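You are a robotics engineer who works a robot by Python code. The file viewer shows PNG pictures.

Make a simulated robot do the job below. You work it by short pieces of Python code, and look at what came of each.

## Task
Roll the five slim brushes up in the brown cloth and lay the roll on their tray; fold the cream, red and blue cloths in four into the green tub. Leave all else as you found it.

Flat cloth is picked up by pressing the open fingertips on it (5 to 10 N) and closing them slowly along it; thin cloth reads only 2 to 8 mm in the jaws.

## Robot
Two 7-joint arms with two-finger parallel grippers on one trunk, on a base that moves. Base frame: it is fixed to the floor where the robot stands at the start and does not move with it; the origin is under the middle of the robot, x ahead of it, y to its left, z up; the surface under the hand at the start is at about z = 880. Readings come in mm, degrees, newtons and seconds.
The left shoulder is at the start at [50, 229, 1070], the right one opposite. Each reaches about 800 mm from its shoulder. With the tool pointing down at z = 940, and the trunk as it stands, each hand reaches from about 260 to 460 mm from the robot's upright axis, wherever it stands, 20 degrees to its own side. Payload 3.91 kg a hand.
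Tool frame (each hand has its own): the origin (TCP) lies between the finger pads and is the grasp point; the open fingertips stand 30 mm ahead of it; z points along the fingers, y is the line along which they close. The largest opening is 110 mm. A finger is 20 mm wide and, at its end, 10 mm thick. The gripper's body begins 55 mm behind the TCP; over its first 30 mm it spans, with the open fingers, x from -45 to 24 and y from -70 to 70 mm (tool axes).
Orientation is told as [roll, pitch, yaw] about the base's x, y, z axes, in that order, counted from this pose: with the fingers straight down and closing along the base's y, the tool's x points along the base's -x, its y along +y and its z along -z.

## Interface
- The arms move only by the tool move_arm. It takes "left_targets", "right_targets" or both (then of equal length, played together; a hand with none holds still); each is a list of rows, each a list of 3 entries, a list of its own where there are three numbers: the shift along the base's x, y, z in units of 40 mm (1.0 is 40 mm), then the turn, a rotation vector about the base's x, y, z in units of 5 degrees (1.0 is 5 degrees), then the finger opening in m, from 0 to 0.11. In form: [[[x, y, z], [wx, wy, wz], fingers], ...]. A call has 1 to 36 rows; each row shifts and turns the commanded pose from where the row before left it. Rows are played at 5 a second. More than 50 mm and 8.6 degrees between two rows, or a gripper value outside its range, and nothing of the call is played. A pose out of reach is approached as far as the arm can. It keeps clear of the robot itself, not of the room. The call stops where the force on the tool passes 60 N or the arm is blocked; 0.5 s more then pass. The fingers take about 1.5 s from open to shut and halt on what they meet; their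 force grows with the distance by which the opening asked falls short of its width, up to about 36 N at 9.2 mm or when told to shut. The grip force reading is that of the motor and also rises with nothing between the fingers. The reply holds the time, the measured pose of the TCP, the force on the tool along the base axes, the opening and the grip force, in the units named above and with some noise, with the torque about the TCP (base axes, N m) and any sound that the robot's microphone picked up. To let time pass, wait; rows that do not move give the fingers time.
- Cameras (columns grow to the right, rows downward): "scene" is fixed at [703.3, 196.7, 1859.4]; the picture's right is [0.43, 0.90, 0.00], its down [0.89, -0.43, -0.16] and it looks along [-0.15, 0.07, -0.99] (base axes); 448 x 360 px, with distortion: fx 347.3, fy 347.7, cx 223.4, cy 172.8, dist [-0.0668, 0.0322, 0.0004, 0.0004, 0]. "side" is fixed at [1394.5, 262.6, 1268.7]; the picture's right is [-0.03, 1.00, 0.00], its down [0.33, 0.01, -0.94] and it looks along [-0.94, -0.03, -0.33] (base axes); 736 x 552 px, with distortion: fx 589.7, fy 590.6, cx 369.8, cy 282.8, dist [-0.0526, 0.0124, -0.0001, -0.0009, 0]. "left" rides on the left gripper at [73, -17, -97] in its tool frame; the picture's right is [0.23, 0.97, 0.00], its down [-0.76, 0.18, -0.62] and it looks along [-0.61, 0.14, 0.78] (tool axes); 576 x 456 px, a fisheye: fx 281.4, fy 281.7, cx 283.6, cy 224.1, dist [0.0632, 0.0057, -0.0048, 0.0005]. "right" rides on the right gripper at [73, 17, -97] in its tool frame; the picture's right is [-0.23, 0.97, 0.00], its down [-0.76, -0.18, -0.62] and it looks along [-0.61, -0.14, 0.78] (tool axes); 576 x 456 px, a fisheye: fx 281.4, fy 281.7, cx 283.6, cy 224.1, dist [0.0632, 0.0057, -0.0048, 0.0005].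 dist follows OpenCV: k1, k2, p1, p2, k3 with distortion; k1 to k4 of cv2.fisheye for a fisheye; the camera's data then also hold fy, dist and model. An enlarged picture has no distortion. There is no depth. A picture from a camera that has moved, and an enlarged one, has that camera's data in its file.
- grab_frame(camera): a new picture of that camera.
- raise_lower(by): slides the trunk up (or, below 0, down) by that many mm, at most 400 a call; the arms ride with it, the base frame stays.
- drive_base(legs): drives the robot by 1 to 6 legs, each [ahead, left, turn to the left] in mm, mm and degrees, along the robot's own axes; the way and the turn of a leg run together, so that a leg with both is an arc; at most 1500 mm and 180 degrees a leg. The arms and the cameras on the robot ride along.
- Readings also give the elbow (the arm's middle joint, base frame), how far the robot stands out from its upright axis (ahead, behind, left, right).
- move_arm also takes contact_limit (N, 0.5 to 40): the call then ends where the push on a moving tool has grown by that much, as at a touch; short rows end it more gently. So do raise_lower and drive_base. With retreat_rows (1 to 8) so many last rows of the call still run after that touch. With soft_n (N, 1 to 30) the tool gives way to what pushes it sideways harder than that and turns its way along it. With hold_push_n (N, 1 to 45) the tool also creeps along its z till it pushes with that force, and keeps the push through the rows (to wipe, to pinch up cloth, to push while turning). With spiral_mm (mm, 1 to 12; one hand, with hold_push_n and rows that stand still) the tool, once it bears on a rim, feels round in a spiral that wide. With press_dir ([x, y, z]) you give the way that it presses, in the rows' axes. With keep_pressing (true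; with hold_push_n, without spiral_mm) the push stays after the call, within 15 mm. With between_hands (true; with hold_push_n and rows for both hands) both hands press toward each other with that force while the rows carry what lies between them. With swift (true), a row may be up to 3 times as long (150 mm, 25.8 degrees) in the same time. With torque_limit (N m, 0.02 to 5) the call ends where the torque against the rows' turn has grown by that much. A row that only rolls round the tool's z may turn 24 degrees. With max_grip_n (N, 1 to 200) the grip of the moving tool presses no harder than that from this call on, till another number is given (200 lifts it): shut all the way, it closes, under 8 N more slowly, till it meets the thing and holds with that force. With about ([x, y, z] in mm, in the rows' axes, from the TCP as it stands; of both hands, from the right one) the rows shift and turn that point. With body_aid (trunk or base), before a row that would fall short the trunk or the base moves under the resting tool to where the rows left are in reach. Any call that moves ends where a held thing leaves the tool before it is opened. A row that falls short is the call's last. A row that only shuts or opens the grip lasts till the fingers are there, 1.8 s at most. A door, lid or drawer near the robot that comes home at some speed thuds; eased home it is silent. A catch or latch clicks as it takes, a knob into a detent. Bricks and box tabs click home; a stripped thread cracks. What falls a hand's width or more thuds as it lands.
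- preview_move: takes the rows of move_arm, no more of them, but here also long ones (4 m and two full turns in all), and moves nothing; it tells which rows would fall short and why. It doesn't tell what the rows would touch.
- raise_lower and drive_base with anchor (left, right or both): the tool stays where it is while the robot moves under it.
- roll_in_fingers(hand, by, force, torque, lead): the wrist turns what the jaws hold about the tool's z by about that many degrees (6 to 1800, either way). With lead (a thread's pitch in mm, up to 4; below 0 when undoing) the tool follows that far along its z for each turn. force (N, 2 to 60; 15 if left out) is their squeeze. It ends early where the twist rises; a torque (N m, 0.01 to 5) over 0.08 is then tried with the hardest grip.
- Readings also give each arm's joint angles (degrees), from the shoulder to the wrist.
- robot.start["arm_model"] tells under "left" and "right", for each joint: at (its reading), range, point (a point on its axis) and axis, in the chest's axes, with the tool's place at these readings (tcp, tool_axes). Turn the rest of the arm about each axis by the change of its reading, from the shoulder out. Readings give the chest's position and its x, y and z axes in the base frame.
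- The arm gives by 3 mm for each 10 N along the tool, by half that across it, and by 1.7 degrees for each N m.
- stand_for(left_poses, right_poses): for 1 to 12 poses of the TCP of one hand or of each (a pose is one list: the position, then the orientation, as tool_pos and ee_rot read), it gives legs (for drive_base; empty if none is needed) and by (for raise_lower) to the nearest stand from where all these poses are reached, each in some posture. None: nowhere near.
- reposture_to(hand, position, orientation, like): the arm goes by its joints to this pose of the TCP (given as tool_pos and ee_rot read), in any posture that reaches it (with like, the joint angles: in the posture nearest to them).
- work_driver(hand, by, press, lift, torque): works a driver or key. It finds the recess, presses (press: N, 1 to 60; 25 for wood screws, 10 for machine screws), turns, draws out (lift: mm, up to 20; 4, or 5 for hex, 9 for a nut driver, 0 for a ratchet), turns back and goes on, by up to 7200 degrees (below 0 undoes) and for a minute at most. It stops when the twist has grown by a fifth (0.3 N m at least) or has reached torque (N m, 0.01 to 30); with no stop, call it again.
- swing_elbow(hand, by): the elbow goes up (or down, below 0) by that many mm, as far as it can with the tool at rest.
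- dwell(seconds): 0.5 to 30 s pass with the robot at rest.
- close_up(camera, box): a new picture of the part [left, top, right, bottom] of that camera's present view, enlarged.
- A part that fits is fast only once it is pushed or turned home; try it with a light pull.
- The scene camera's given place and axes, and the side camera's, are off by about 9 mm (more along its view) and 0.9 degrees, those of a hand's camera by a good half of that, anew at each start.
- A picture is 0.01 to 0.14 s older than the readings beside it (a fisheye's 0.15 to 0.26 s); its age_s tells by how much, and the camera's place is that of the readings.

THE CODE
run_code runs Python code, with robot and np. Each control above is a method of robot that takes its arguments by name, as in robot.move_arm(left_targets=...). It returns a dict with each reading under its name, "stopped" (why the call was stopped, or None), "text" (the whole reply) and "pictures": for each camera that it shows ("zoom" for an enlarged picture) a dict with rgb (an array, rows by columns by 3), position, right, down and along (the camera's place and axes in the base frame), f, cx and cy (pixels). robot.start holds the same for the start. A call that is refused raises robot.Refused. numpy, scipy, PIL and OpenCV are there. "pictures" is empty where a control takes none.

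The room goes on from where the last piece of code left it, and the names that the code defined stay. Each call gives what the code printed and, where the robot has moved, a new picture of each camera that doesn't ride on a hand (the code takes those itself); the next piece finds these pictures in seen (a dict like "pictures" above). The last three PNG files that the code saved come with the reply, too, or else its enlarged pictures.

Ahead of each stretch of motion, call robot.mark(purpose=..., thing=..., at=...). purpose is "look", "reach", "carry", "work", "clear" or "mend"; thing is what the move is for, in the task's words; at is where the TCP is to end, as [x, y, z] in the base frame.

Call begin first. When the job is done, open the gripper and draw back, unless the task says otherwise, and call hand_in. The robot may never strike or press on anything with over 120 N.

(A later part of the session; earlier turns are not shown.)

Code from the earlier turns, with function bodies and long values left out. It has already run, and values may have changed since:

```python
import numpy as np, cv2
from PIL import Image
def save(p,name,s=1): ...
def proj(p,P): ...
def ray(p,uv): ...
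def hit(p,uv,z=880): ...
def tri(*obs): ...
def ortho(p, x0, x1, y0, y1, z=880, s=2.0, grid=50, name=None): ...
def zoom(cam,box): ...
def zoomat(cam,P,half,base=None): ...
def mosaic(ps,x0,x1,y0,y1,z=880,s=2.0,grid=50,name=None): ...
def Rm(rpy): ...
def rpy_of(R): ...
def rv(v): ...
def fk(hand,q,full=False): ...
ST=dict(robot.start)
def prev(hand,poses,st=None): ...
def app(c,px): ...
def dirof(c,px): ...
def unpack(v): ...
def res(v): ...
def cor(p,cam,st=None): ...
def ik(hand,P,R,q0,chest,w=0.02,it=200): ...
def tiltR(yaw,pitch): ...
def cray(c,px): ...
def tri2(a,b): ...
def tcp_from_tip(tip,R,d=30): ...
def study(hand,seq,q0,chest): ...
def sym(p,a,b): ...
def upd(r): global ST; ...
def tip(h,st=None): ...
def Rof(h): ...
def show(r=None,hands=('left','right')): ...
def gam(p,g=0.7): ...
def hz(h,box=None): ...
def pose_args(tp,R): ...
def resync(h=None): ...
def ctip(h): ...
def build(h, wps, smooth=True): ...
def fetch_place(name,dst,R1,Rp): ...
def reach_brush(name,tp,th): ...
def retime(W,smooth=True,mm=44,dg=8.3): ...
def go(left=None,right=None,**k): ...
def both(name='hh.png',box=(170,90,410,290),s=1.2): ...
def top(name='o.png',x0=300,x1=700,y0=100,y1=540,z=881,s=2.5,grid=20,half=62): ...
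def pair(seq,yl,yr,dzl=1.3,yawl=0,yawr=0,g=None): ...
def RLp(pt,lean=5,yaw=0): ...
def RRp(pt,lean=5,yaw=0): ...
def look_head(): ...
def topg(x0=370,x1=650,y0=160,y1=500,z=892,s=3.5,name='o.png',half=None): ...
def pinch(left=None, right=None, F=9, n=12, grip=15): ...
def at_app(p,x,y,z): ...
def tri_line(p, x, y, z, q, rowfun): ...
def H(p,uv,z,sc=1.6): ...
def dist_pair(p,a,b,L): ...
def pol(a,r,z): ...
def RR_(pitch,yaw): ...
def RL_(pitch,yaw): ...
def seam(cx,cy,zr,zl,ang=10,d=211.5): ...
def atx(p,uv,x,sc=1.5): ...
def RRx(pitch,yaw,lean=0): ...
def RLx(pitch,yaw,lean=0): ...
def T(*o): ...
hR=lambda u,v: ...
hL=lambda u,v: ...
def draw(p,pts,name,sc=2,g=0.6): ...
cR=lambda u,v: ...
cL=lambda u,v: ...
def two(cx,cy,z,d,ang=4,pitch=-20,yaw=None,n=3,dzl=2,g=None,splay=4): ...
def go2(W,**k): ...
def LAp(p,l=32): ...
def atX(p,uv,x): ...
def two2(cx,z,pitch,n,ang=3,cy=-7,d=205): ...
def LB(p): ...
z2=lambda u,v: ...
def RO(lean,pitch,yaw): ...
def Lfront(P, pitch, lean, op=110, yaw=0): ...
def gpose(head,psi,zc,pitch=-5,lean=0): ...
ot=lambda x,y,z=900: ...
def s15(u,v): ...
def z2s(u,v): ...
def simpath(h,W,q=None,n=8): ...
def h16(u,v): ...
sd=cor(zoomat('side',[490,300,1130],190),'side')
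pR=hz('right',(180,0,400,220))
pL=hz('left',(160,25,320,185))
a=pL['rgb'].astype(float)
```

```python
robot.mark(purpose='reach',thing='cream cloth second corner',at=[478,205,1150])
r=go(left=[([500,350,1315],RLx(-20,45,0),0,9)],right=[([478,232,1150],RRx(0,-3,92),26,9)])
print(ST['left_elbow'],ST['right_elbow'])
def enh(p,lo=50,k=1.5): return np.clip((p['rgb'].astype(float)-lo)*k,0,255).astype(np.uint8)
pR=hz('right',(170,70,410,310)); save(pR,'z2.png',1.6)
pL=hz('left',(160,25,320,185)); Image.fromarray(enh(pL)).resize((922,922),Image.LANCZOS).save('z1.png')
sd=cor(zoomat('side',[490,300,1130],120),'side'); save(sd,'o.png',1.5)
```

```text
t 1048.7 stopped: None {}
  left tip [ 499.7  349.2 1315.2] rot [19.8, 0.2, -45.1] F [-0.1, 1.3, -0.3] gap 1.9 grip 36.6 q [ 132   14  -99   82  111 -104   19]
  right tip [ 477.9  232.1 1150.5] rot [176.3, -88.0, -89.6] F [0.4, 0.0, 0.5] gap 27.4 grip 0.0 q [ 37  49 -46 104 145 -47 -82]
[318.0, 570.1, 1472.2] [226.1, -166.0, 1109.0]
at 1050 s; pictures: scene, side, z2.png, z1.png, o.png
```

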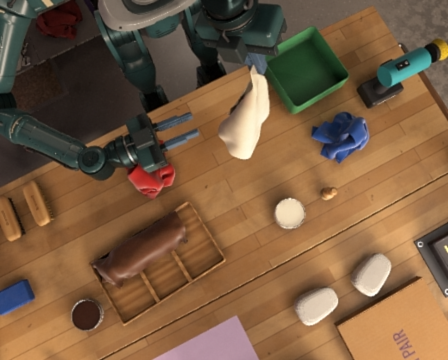

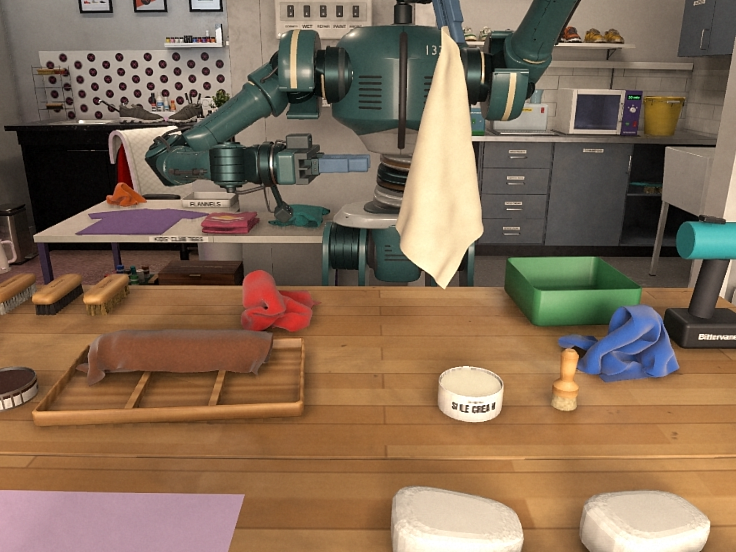

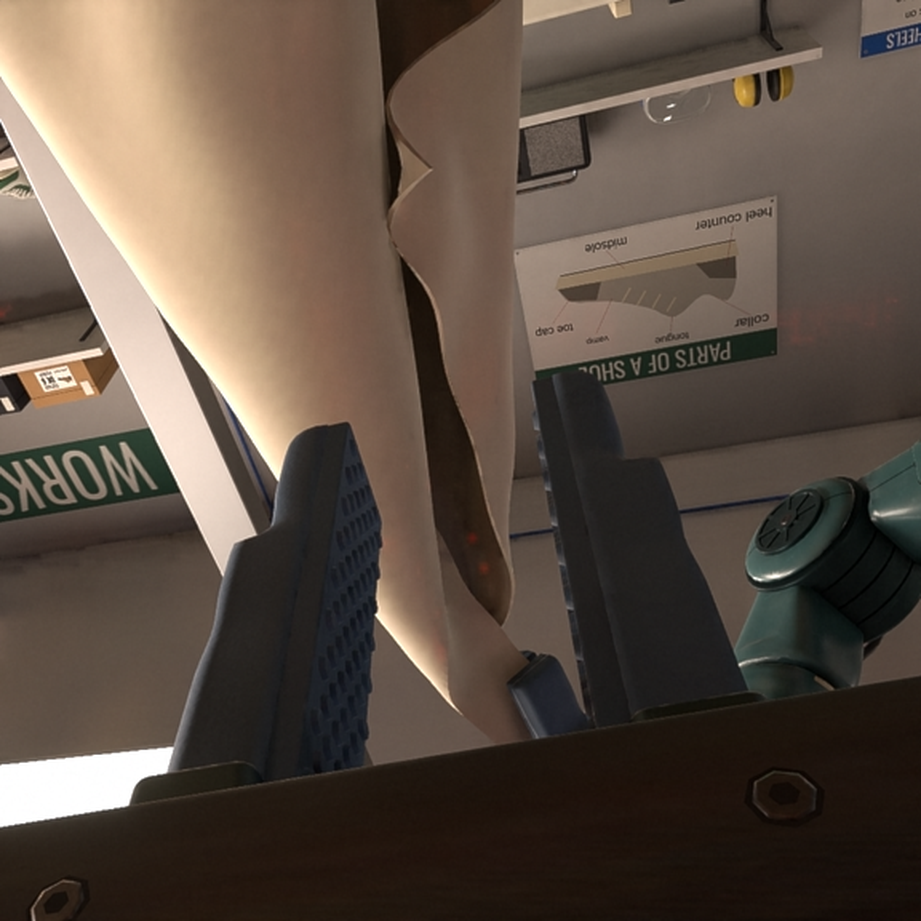

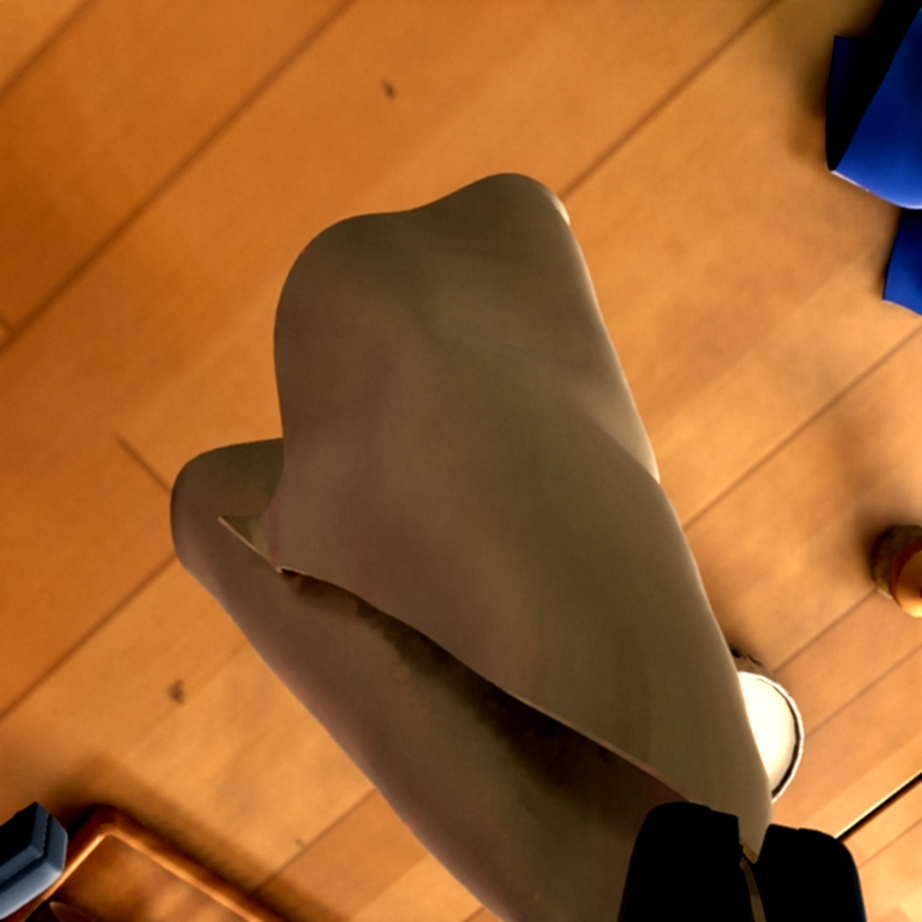

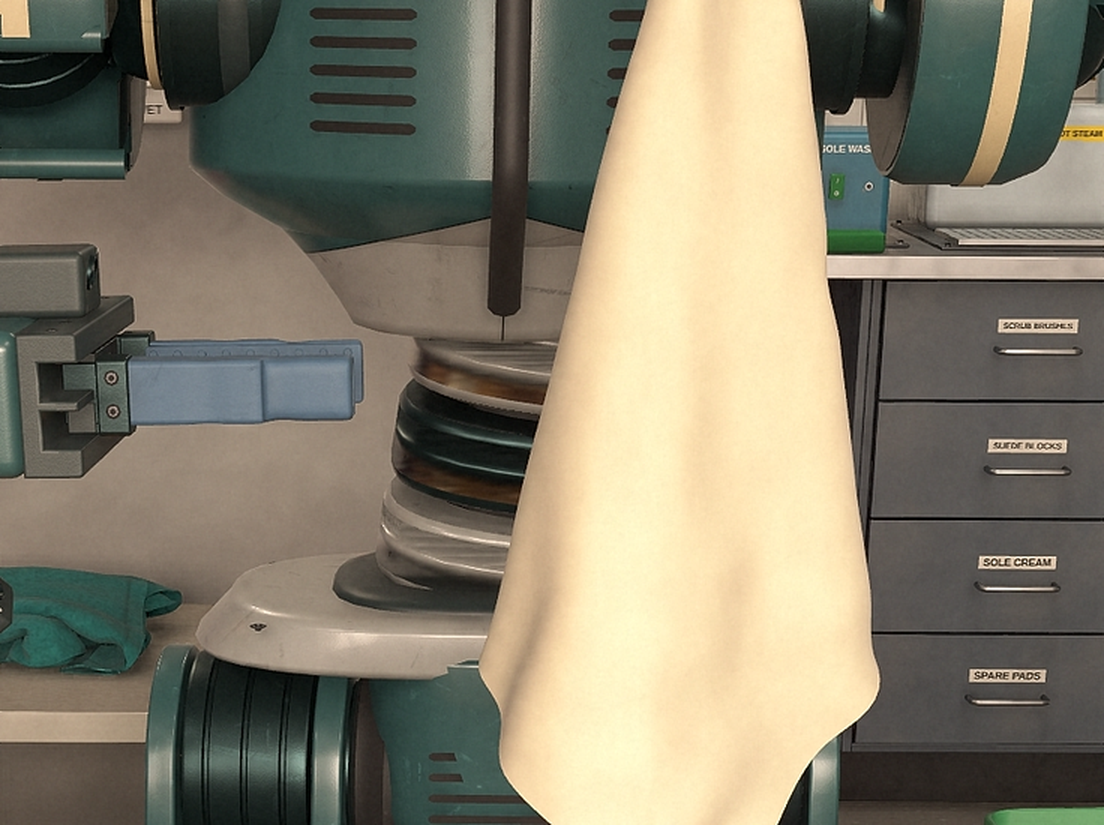

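```python
def match(pa,ua,pb,poly):
    best=None; poly=np.array(poly,float)
    for a,b in zip(poly[:-1],poly[1:]):
        for l in np.linspace(a,b,15):
            X,e=tri((pa,ua),(pb,l))
            if best is None or e[0]<best[1]: best=(np.round(X,1),round(float(e[0]),1),np.round(l*1.6))
    return best
print('D',T((pL,h16(219,517)),(pR,h16(433,168))))
edgeL=np.array([(219,517),(281,569),(330,583),(400,622),(505,690),(600,742),(690,800)])/1.6
for q in [(390,220),(405,262),(430,300),(450,390),(480,490),(505,560)]: print(q,match(pR,h16(*q),pL,edgeL))
botL=np.array([(219,517),(262,515),(280,480),(283,440),(275,340),(290,265),(340,220)])/1.6
for q in [(400,140),(388,100),(400,75),(450,40),(495,5)]: print('bot',q,match(pR,h16(*q),pL,botL))
for q in [(392,230),(405,300),(415,380),(430,480),(440,560)]:
    d=ray(pR,h16(*q)); p0=pR['position']; print('bulge silhouette',q,[np.round(p0+d*(y-p0[1])/d[1],1) for y in (310,325)])
print(pR['position'])
```

```text
D (array([ 479.2,  304.8, 1121.2]), [0.7, 0.7])
(390, 220) (array([ 490.1,  308. , 1129.9]), 0.0, array([268., 558.]))
(405, 262) (array([ 489.5,  310.1, 1140. ]), 0.1, array([277., 565.]))
(430, 300) (array([ 486.4,  311.9, 1150.3]), 0.1, array([277., 565.]))
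(450, 390) (array([ 488.8,  323.3, 1179.5]), 0.1, array([345., 591.]))
(480, 490) (array([ 488.9,  333.8, 1218.5]), 0.2, array([422., 637.]))
(505, 560) (array([ 487.2,  341.2, 1251.2]), 0.0, array([490., 680.]))
bot (400, 140) (array([ 483.9,  306.8, 1114.9]), 0.0, array([237., 516.]))
bot (388, 100) (array([ 483.7,  302. , 1106.4]), 0.0, array([219., 517.]))
bot (400, 75) (array([ 482.7,  322.1, 1106.6]), 0.0, array([282., 457.]))
bot (450, 40) (array([ 471.9,  332. , 1104.5]), 0.0, array([278., 383.]))
bot (495, 5) (array([ 461.7,  343.4, 1102.2]), 0.1, array([282., 302.]))
bulge silhouette (392, 230) [array([ 490.6,  310. , 1132.7]), array([ 492.9,  325. , 1137.6])]
bulge silhouette (405, 300) [array([ 491.8,  310. , 1148.4]), array([ 494.2,  325. , 1154.4])]
bulge silhouette (415, 380) [array([ 494.4,  310. , 1168.1]), array([ 497. ,  325. , 1175.6])]
bulge silhouette (430, 480) [array([ 497.6,  310. , 1196.7]), array([ 500.5,  325. , 1206.2])]
bulge silhouette (440, 560) [array([ 501.1,  310. , 1223. ]), array([ 504.2,  325. , 1234.5])]
[ 458.3  105.7 1066.2]
at 1050 s; pictures: none, as the robot has not moved
```

```python
print('finger',T((sd,s15(355,388)),(pR,h16(364,492))),tip('right'))
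robot.mark(purpose='reach',thing='cream cloth second corner',at=[478,328,1215])
r=go(right=[([479,305,1212],RRx(0,2,90),25,4),([477.5,357,1216],RRx(0,3,90),25,4)])
pR=hz('right',(170,70,410,310)); save(pR,'z2.png',1.6)
pL=hz('left',(160,45,320,205)); Image.fromarray(enh(pL,30)).resize((922,922),Image.LANCZOS).save('z1.png')
```

```text
finger (array([ 493.2,  230.7, 1144.1]), [1.6, 1.6]) [ 477.9  232.1 1150.5]
t 1052.4 stopped: None {}
  right tip [ 478.2  357.  1217.4] rot [-127.7, -89.9, -139.5] F [0.5, 0.2, 0.1] gap 24.5 grip 0.1 q [ 55  32 -55 102 130 -40 -61]
at 1053 s; pictures: scene, side, z2.png, z1.png
```

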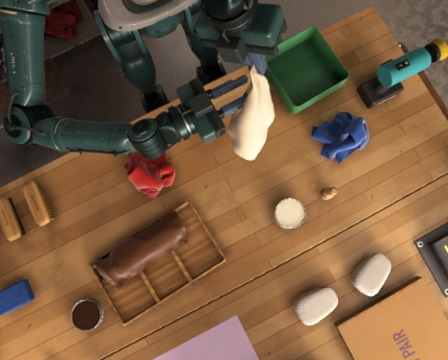

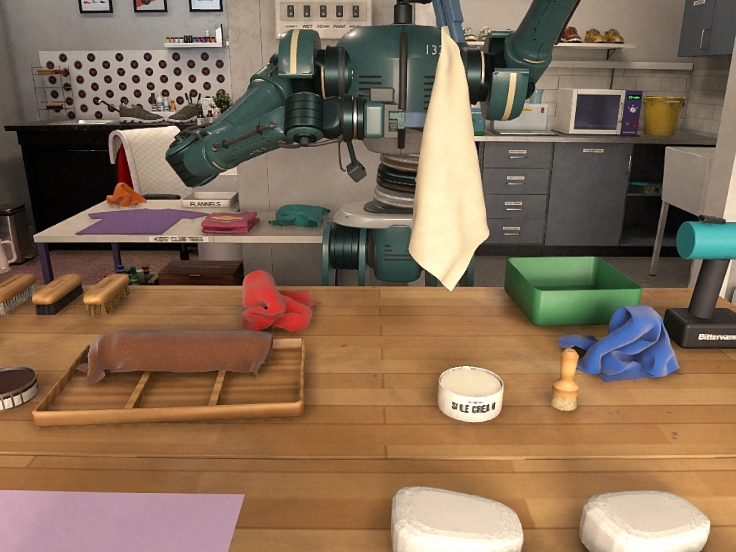

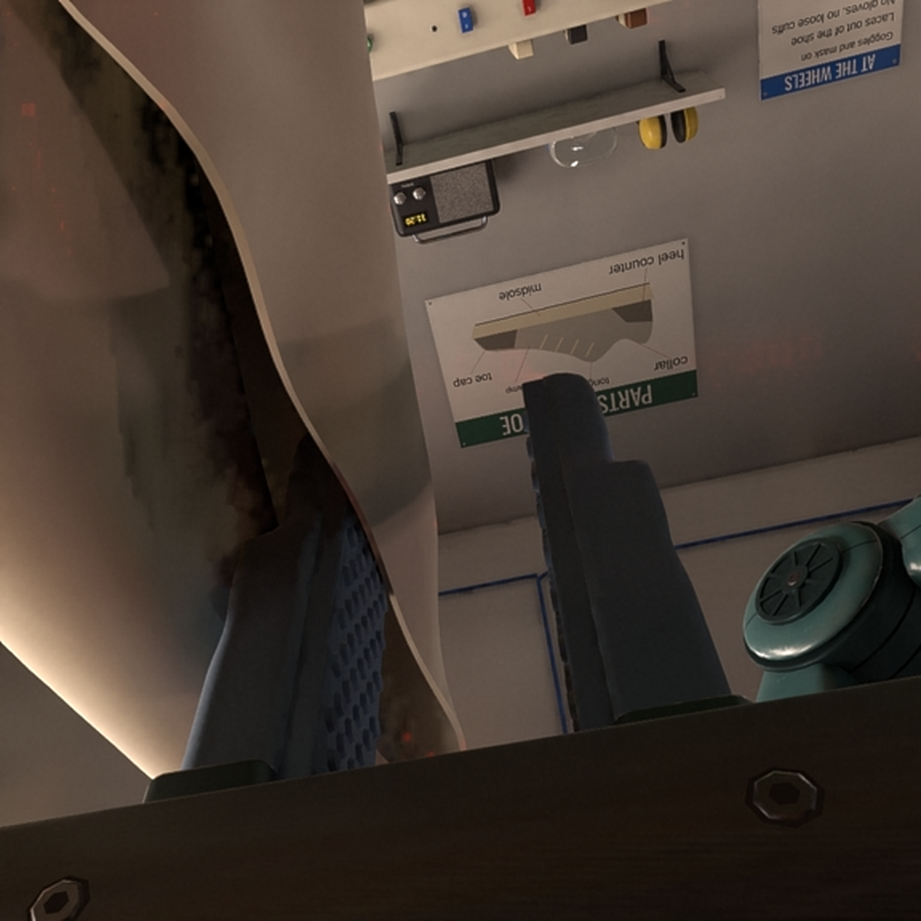

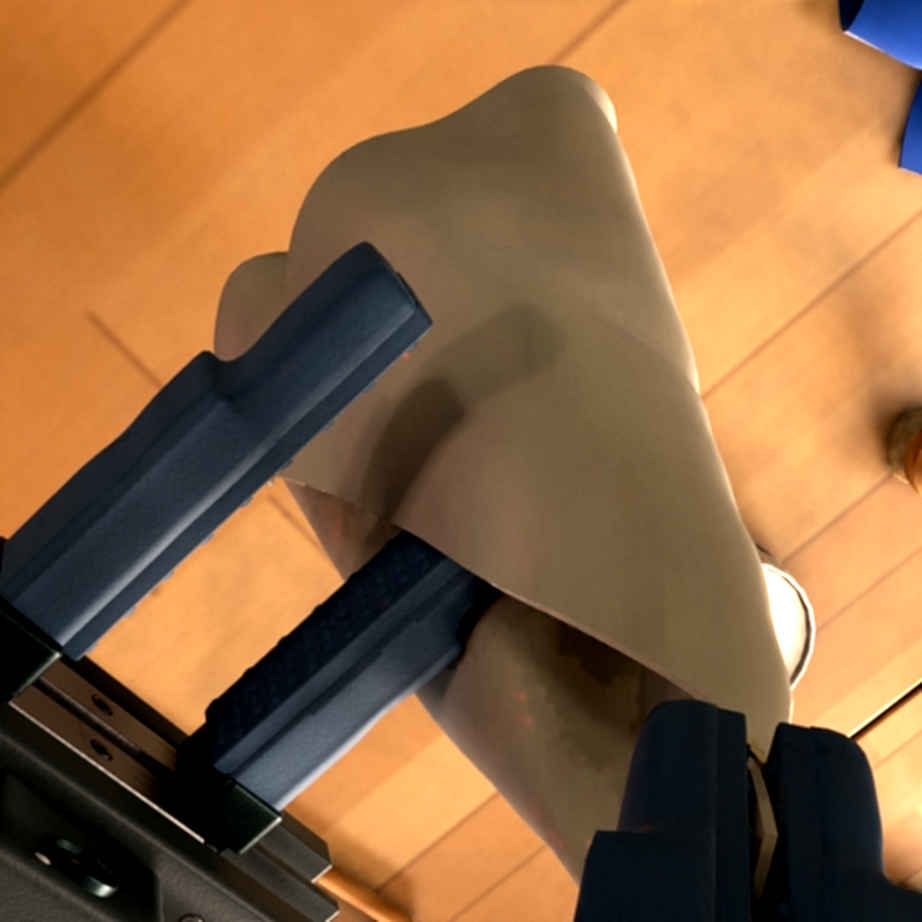

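```python
robot.mark(purpose='reach',thing='cream cloth second corner',at=[480,318,1140])
r=go(right=[([479,347,1145],RRx(0,4,90),18,6)])
pR=hz('right',(170,70,410,310)); save(pR,'z2.png',1.6)
pL=hz('left',(160,25,320,185)); Image.fromarray(enh(pL,30)).resize((922,922),Image.LANCZOS).save('z1.png')
```

```text
t 1054.5 stopped: None {}
  right tip [ 478.6  346.6 1146.1] rot [-151.7, -89.8, -114.5] F [0.6, 0.4, 0.5] gap 18.4 grip 0.1 q [ 46  31 -54  97 132 -45 -73]
at 1055 s; pictures: scene, side, z2.png, z1.png
```

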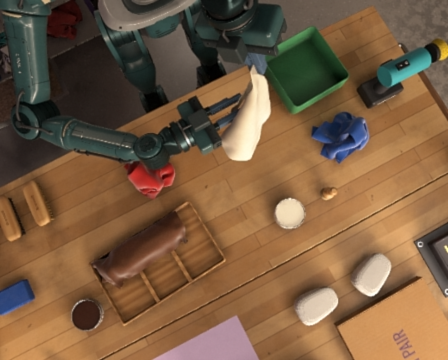

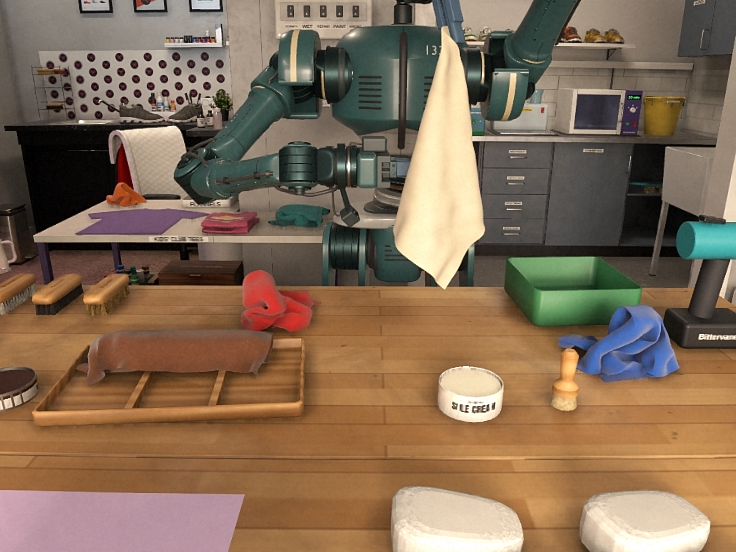

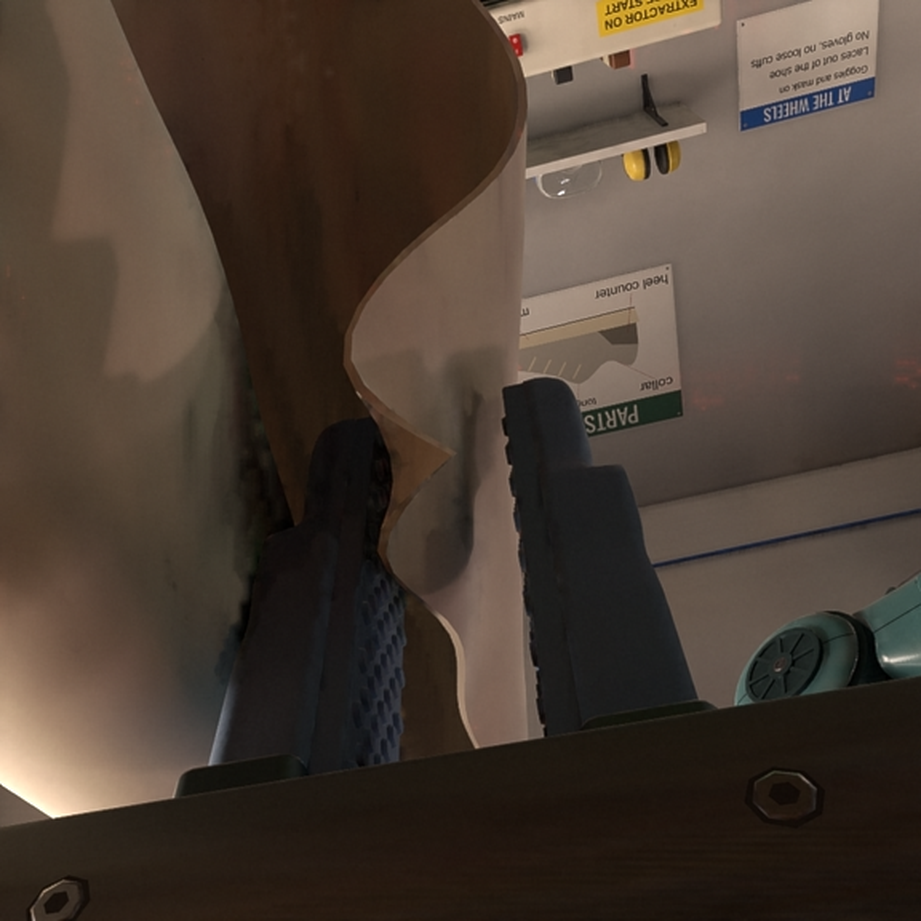

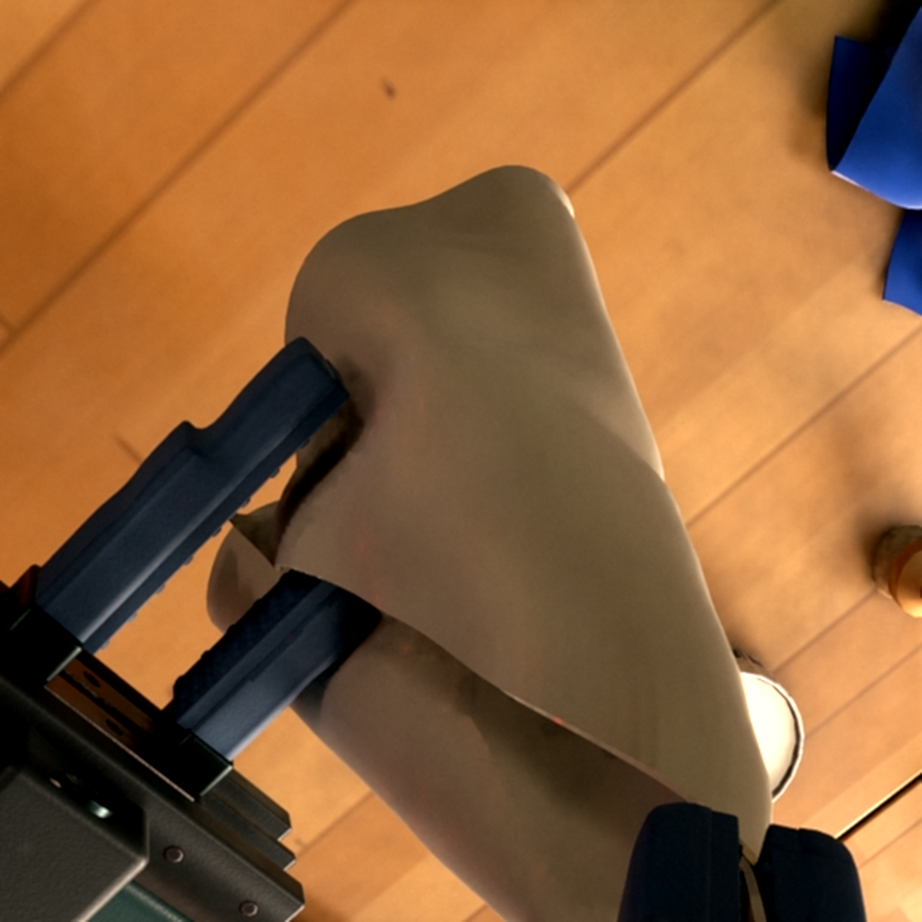

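```python
robot.mark(purpose='reach',thing='cream cloth second corner',at=[481,307,1131])
r=go(right=[([479,337,1131],RRx(0,4,90),16,2)],quiet=True)
r=go(right=[(None,None,0,1)])
pR=hz('right',(170,70,410,310)); save(pR,'z2.png',1.6)
pL=hz('left',(160,25,320,185)); Image.fromarray(enh(pL,30)).resize((922,922),Image.LANCZOS).save('z1.png')
```

```text
t 1056.8 stopped: None {}
  right tip [ 478.8  336.6 1132.2] rot [-132.8, -89.9, -133.5] F [0.8, 0.4, 0.6] gap 2.0 grip 36.2 q [ 44  32 -53  96 133 -47 -76]
at 1057 s; pictures: scene, side, z2.png, z1.png
```

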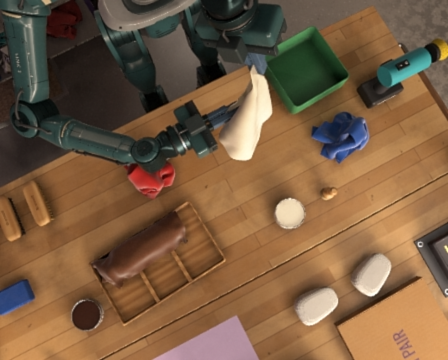

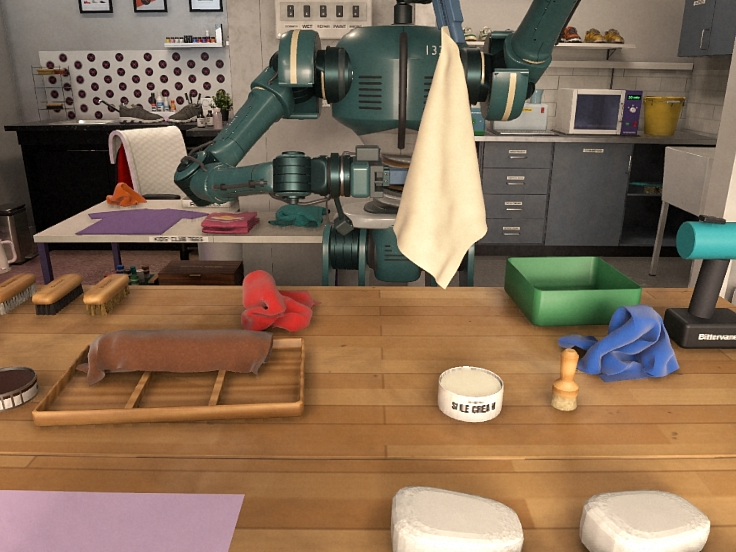

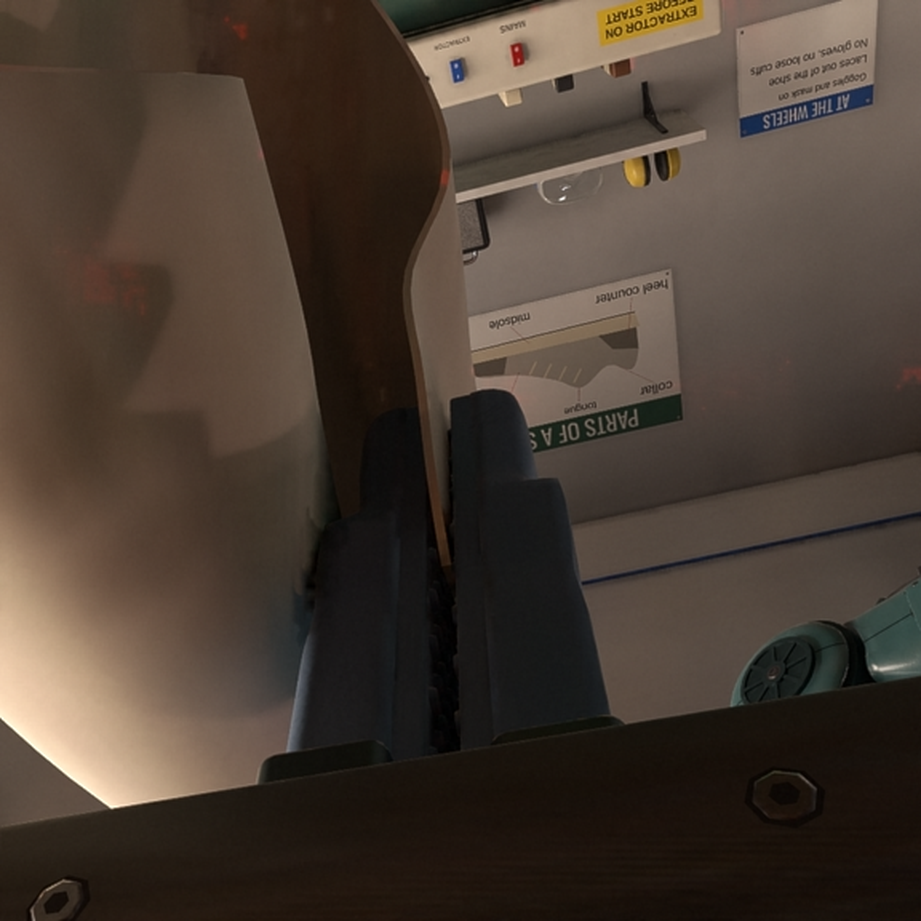

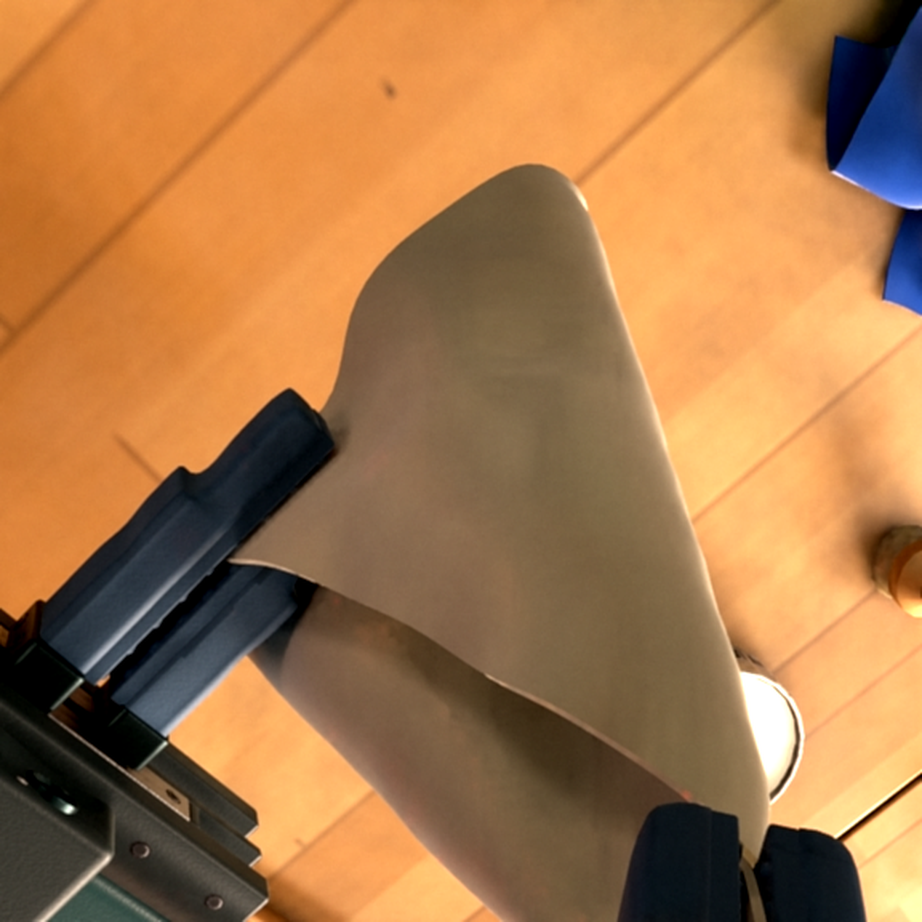

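```python
robot.mark(purpose='carry',thing='cream cloth',at=[485,232,1340])
r=go(right=[([470,265,1215],RRx(0,0,65),0,5),([490,245,1312],RRx(-12,0,28),0,6)],left=[([502,375,1310],RLx(-20,25,5),0,5),([505,405,1280],RLx(-15,0,15),0,6)])
sd=cor(zoomat('side',[490,320,1160],170),'side'); save(sd,'o.png',1.3)
r=go(left=[(None,None,36,1),([500,440,1250],RLx(-10,0,45),36,4),([490,440,1150],RLx(0,0,85),36,6)])
print(ST['left_elbow'],ST['right_elbow'])
sd=cor(zoomat('side',[490,300,1140],170),'side'); save(sd,'z1.png',1.5)
pL=hz('left'); save(pL,'z2.png',1.6)
```

```text
t 1060.1 stopped: None {}
  left tip [ 505.2  404.9 1280.8] rot [15.6, -14.4, -93.9] F [-1.0, 1.2, -0.1] gap 1.9 grip 36.2 q [119  42 -89 100 110 -86 -31]
  right tip [ 490.4  244.8 1313.1] rot [-13.4, -27.3, 96.0] F [0.2, 0.6, -0.6] gap 2.0 grip 36.6 q [107  34 -69  96 109 -88 -24]
t 1064.1 stopped: None {}
  left tip [ 490.   439.9 1150.9] rot [1.0, -84.8, -91.1] F [-2.1, 2.3, 0.2] gap 35.9 grip 0.0 q [ 59  64 -68  95 163 -60 -94]
[221.0, 788.0, 1197.9] [337.8, -102.0, 1354.0]
at 1065 s; pictures: scene, side, o.png, z1.png, z2.png
```

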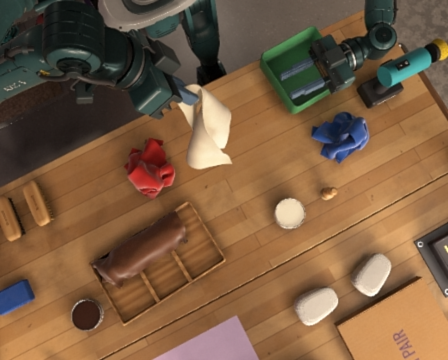

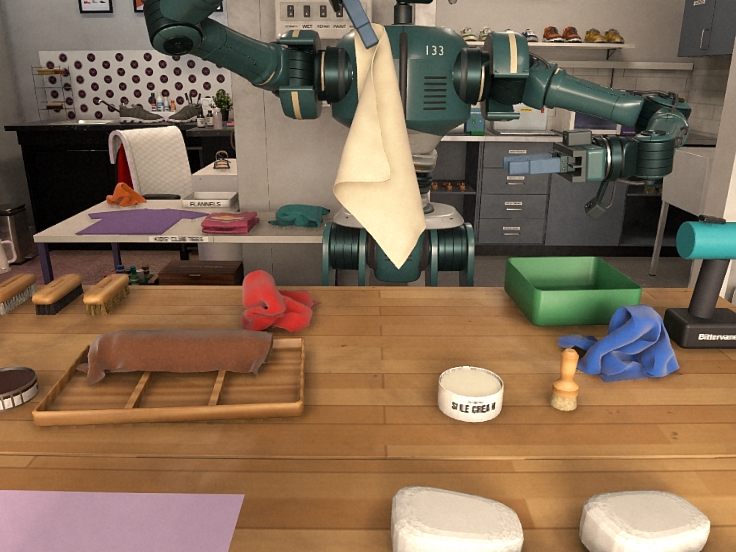

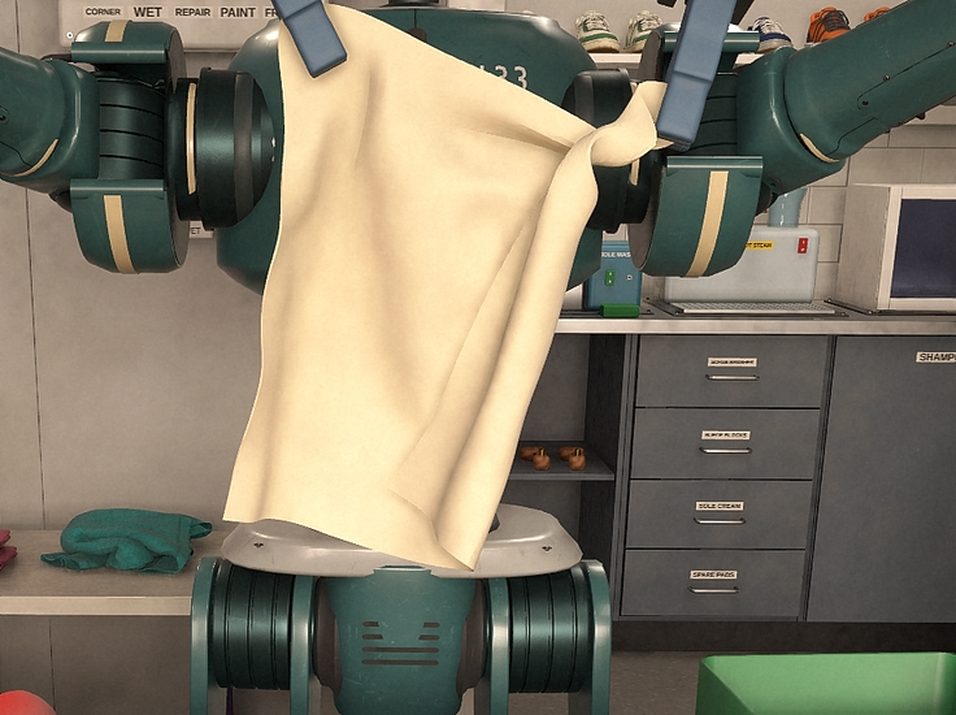

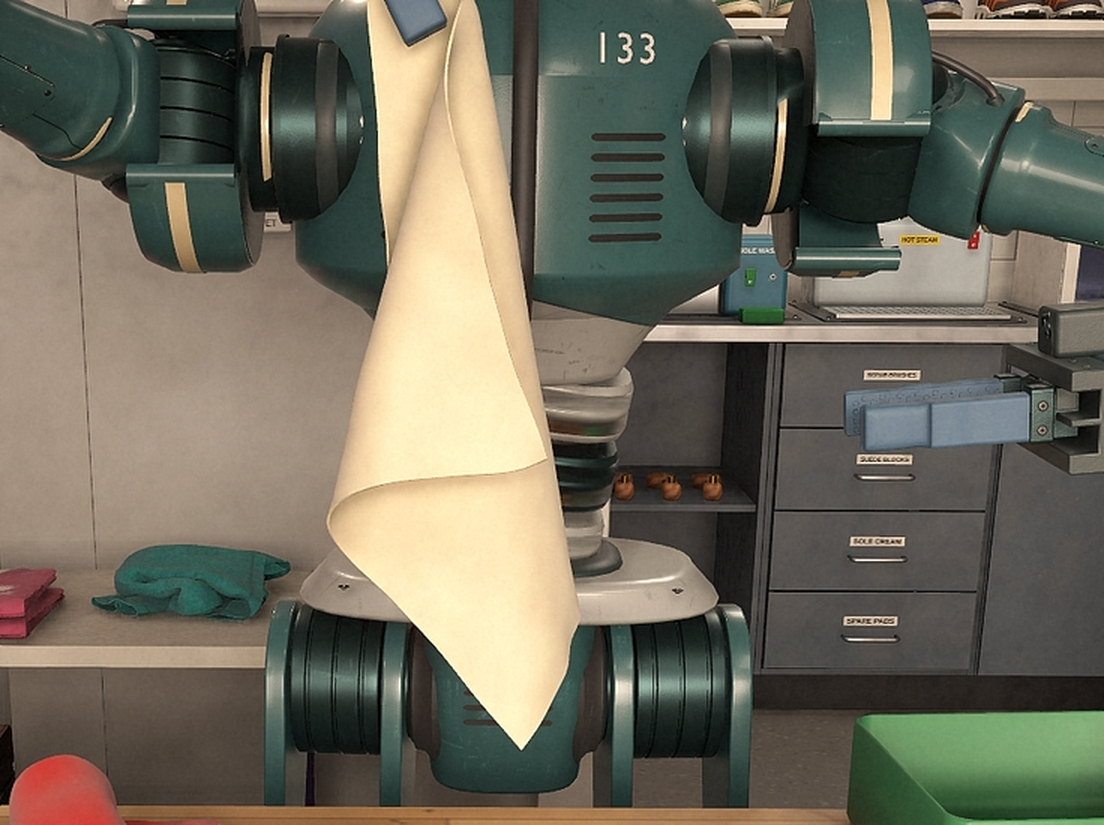

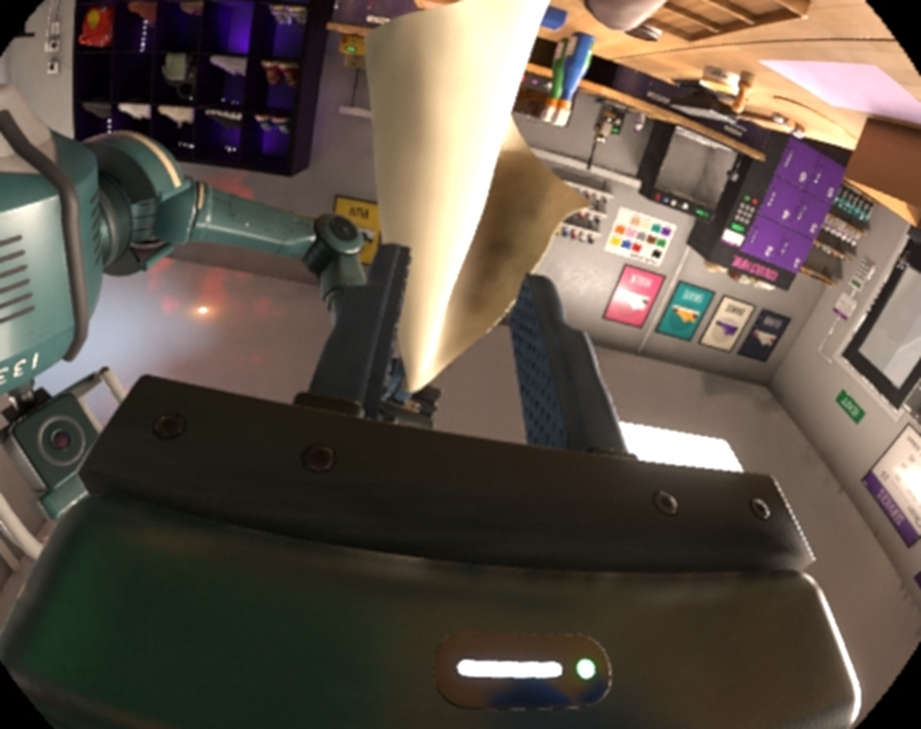

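```python
pL=hz('left',(240,40,420,220)); save(pL,'z2.png',1.6)
pS=cor(zoomat('scene',[520,270,1150],45),'scene'); save(pS,'o.png',2)
pF=hz('left')
print('A',T((sd,s15(547,460)),(pF,h16(590,203))))
botF=np.array([(590,203),(560,178),(530,150),(512,118)])/1.6
for q in [(520,468),(490,474),(440,478),(380,483)]: print('bot',q,match(sd,s15(*q),pF,botF))
edF=np.array([(590,203),(562,220),(530,275),(505,318),(415,390)])/1.6
for q in [(535,425),(520,385),(500,320),(480,240)]: print('edge',q,match(sd,s15(*q),pF,edF))
print('finger',T((sd,s15(864,426)),(pF,h16(517,303))),tip('left'))
```

```text
A (array([ 576.2,  293. , 1134.8]), [2.8, 2.8])
bot (520, 468) (array([ 580.7,  281.5, 1134.3]), 0.5, array([590., 203.]))
bot (490, 474) (array([ 574. ,  268.7, 1131. ]), 0.1, array([577., 192.]))
bot (440, 478) (array([ 565.5,  246.8, 1127.5]), 0.0, array([560., 178.]))
bot (380, 483) (array([ 560.4,  220. , 1124.2]), 0.2, array([547., 166.]))
edge (535, 425) (array([ 563. ,  288.1, 1151.2]), 0.5, array([560., 224.]))
edge (520, 385) (array([ 561.7,  281.3, 1168.1]), 0.5, array([548., 244.]))
edge (500, 320) (array([ 559.5,  271.9, 1194.6]), 0.3, array([532., 271.]))
edge (480, 240) (array([ 555.3,  263. , 1228.2]), 0.5, array([512., 306.]))
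finger (array([ 508.8,  442. , 1144.6]), [1.1, 1.1]) [ 490.   439.9 1150.9]
at 1069 s; pictures: z2.png, o.png
```

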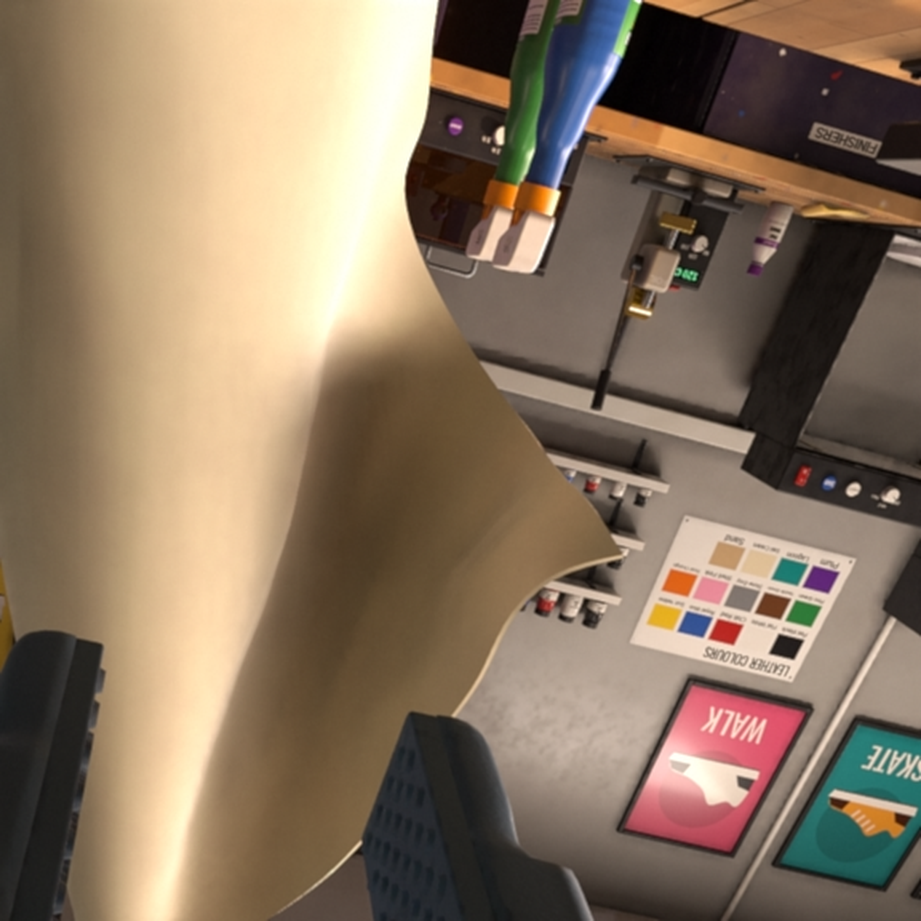

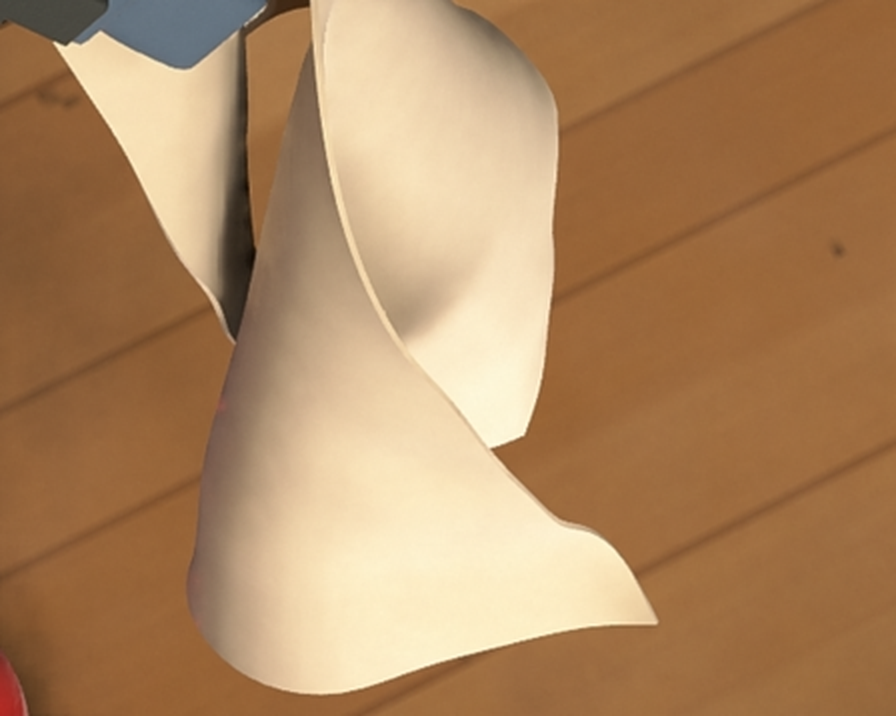

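```python
print('A',T((sd,s15(547,460)),(pF,h16(590,203)),(pS,z2s(657,622))), T((sd,s15(547,460)),(pS,z2s(657,622))))
print(T((sd,s15(535,425)),(pS,z2s(595,533))))
robot.mark(purpose='reach',thing='cream cloth second corner',at=[570,293,1149])
r=go(left=[([555,345,1150],RLx(0,0,88),40,4),([571,305,1149],RLx(0,0,90),40,3)])
print(ST['left_elbow'])
pL=hz('left',(170,70,410,310)); save(pL,'z2.png',1.6)
sd=cor(zoomat('side',[560,300,1150],70),'side'); save(sd,'z1.png',1.5)
```

```text
A (array([ 584.2,  285. , 1135.5]), [8.7, 4.9, 7.7]) (array([ 589.3,  285.6, 1139. ]), [7.3, 7.3])
(array([ 568.8,  280.7, 1150.7]), [7.2, 7.2])
t 1071.0 stopped: None {}
  left tip [ 570.9  304.7 1150.3] rot [50.0, -89.9, -140.0] F [-2.6, 2.1, -0.2] gap 38.9 grip 0.0 q [ 52  32 -51  78 141 -58 -81]
[309.0, 669.1, 1115.0]
at 1071 s; pictures: scene, side, z2.png, z1.png
```

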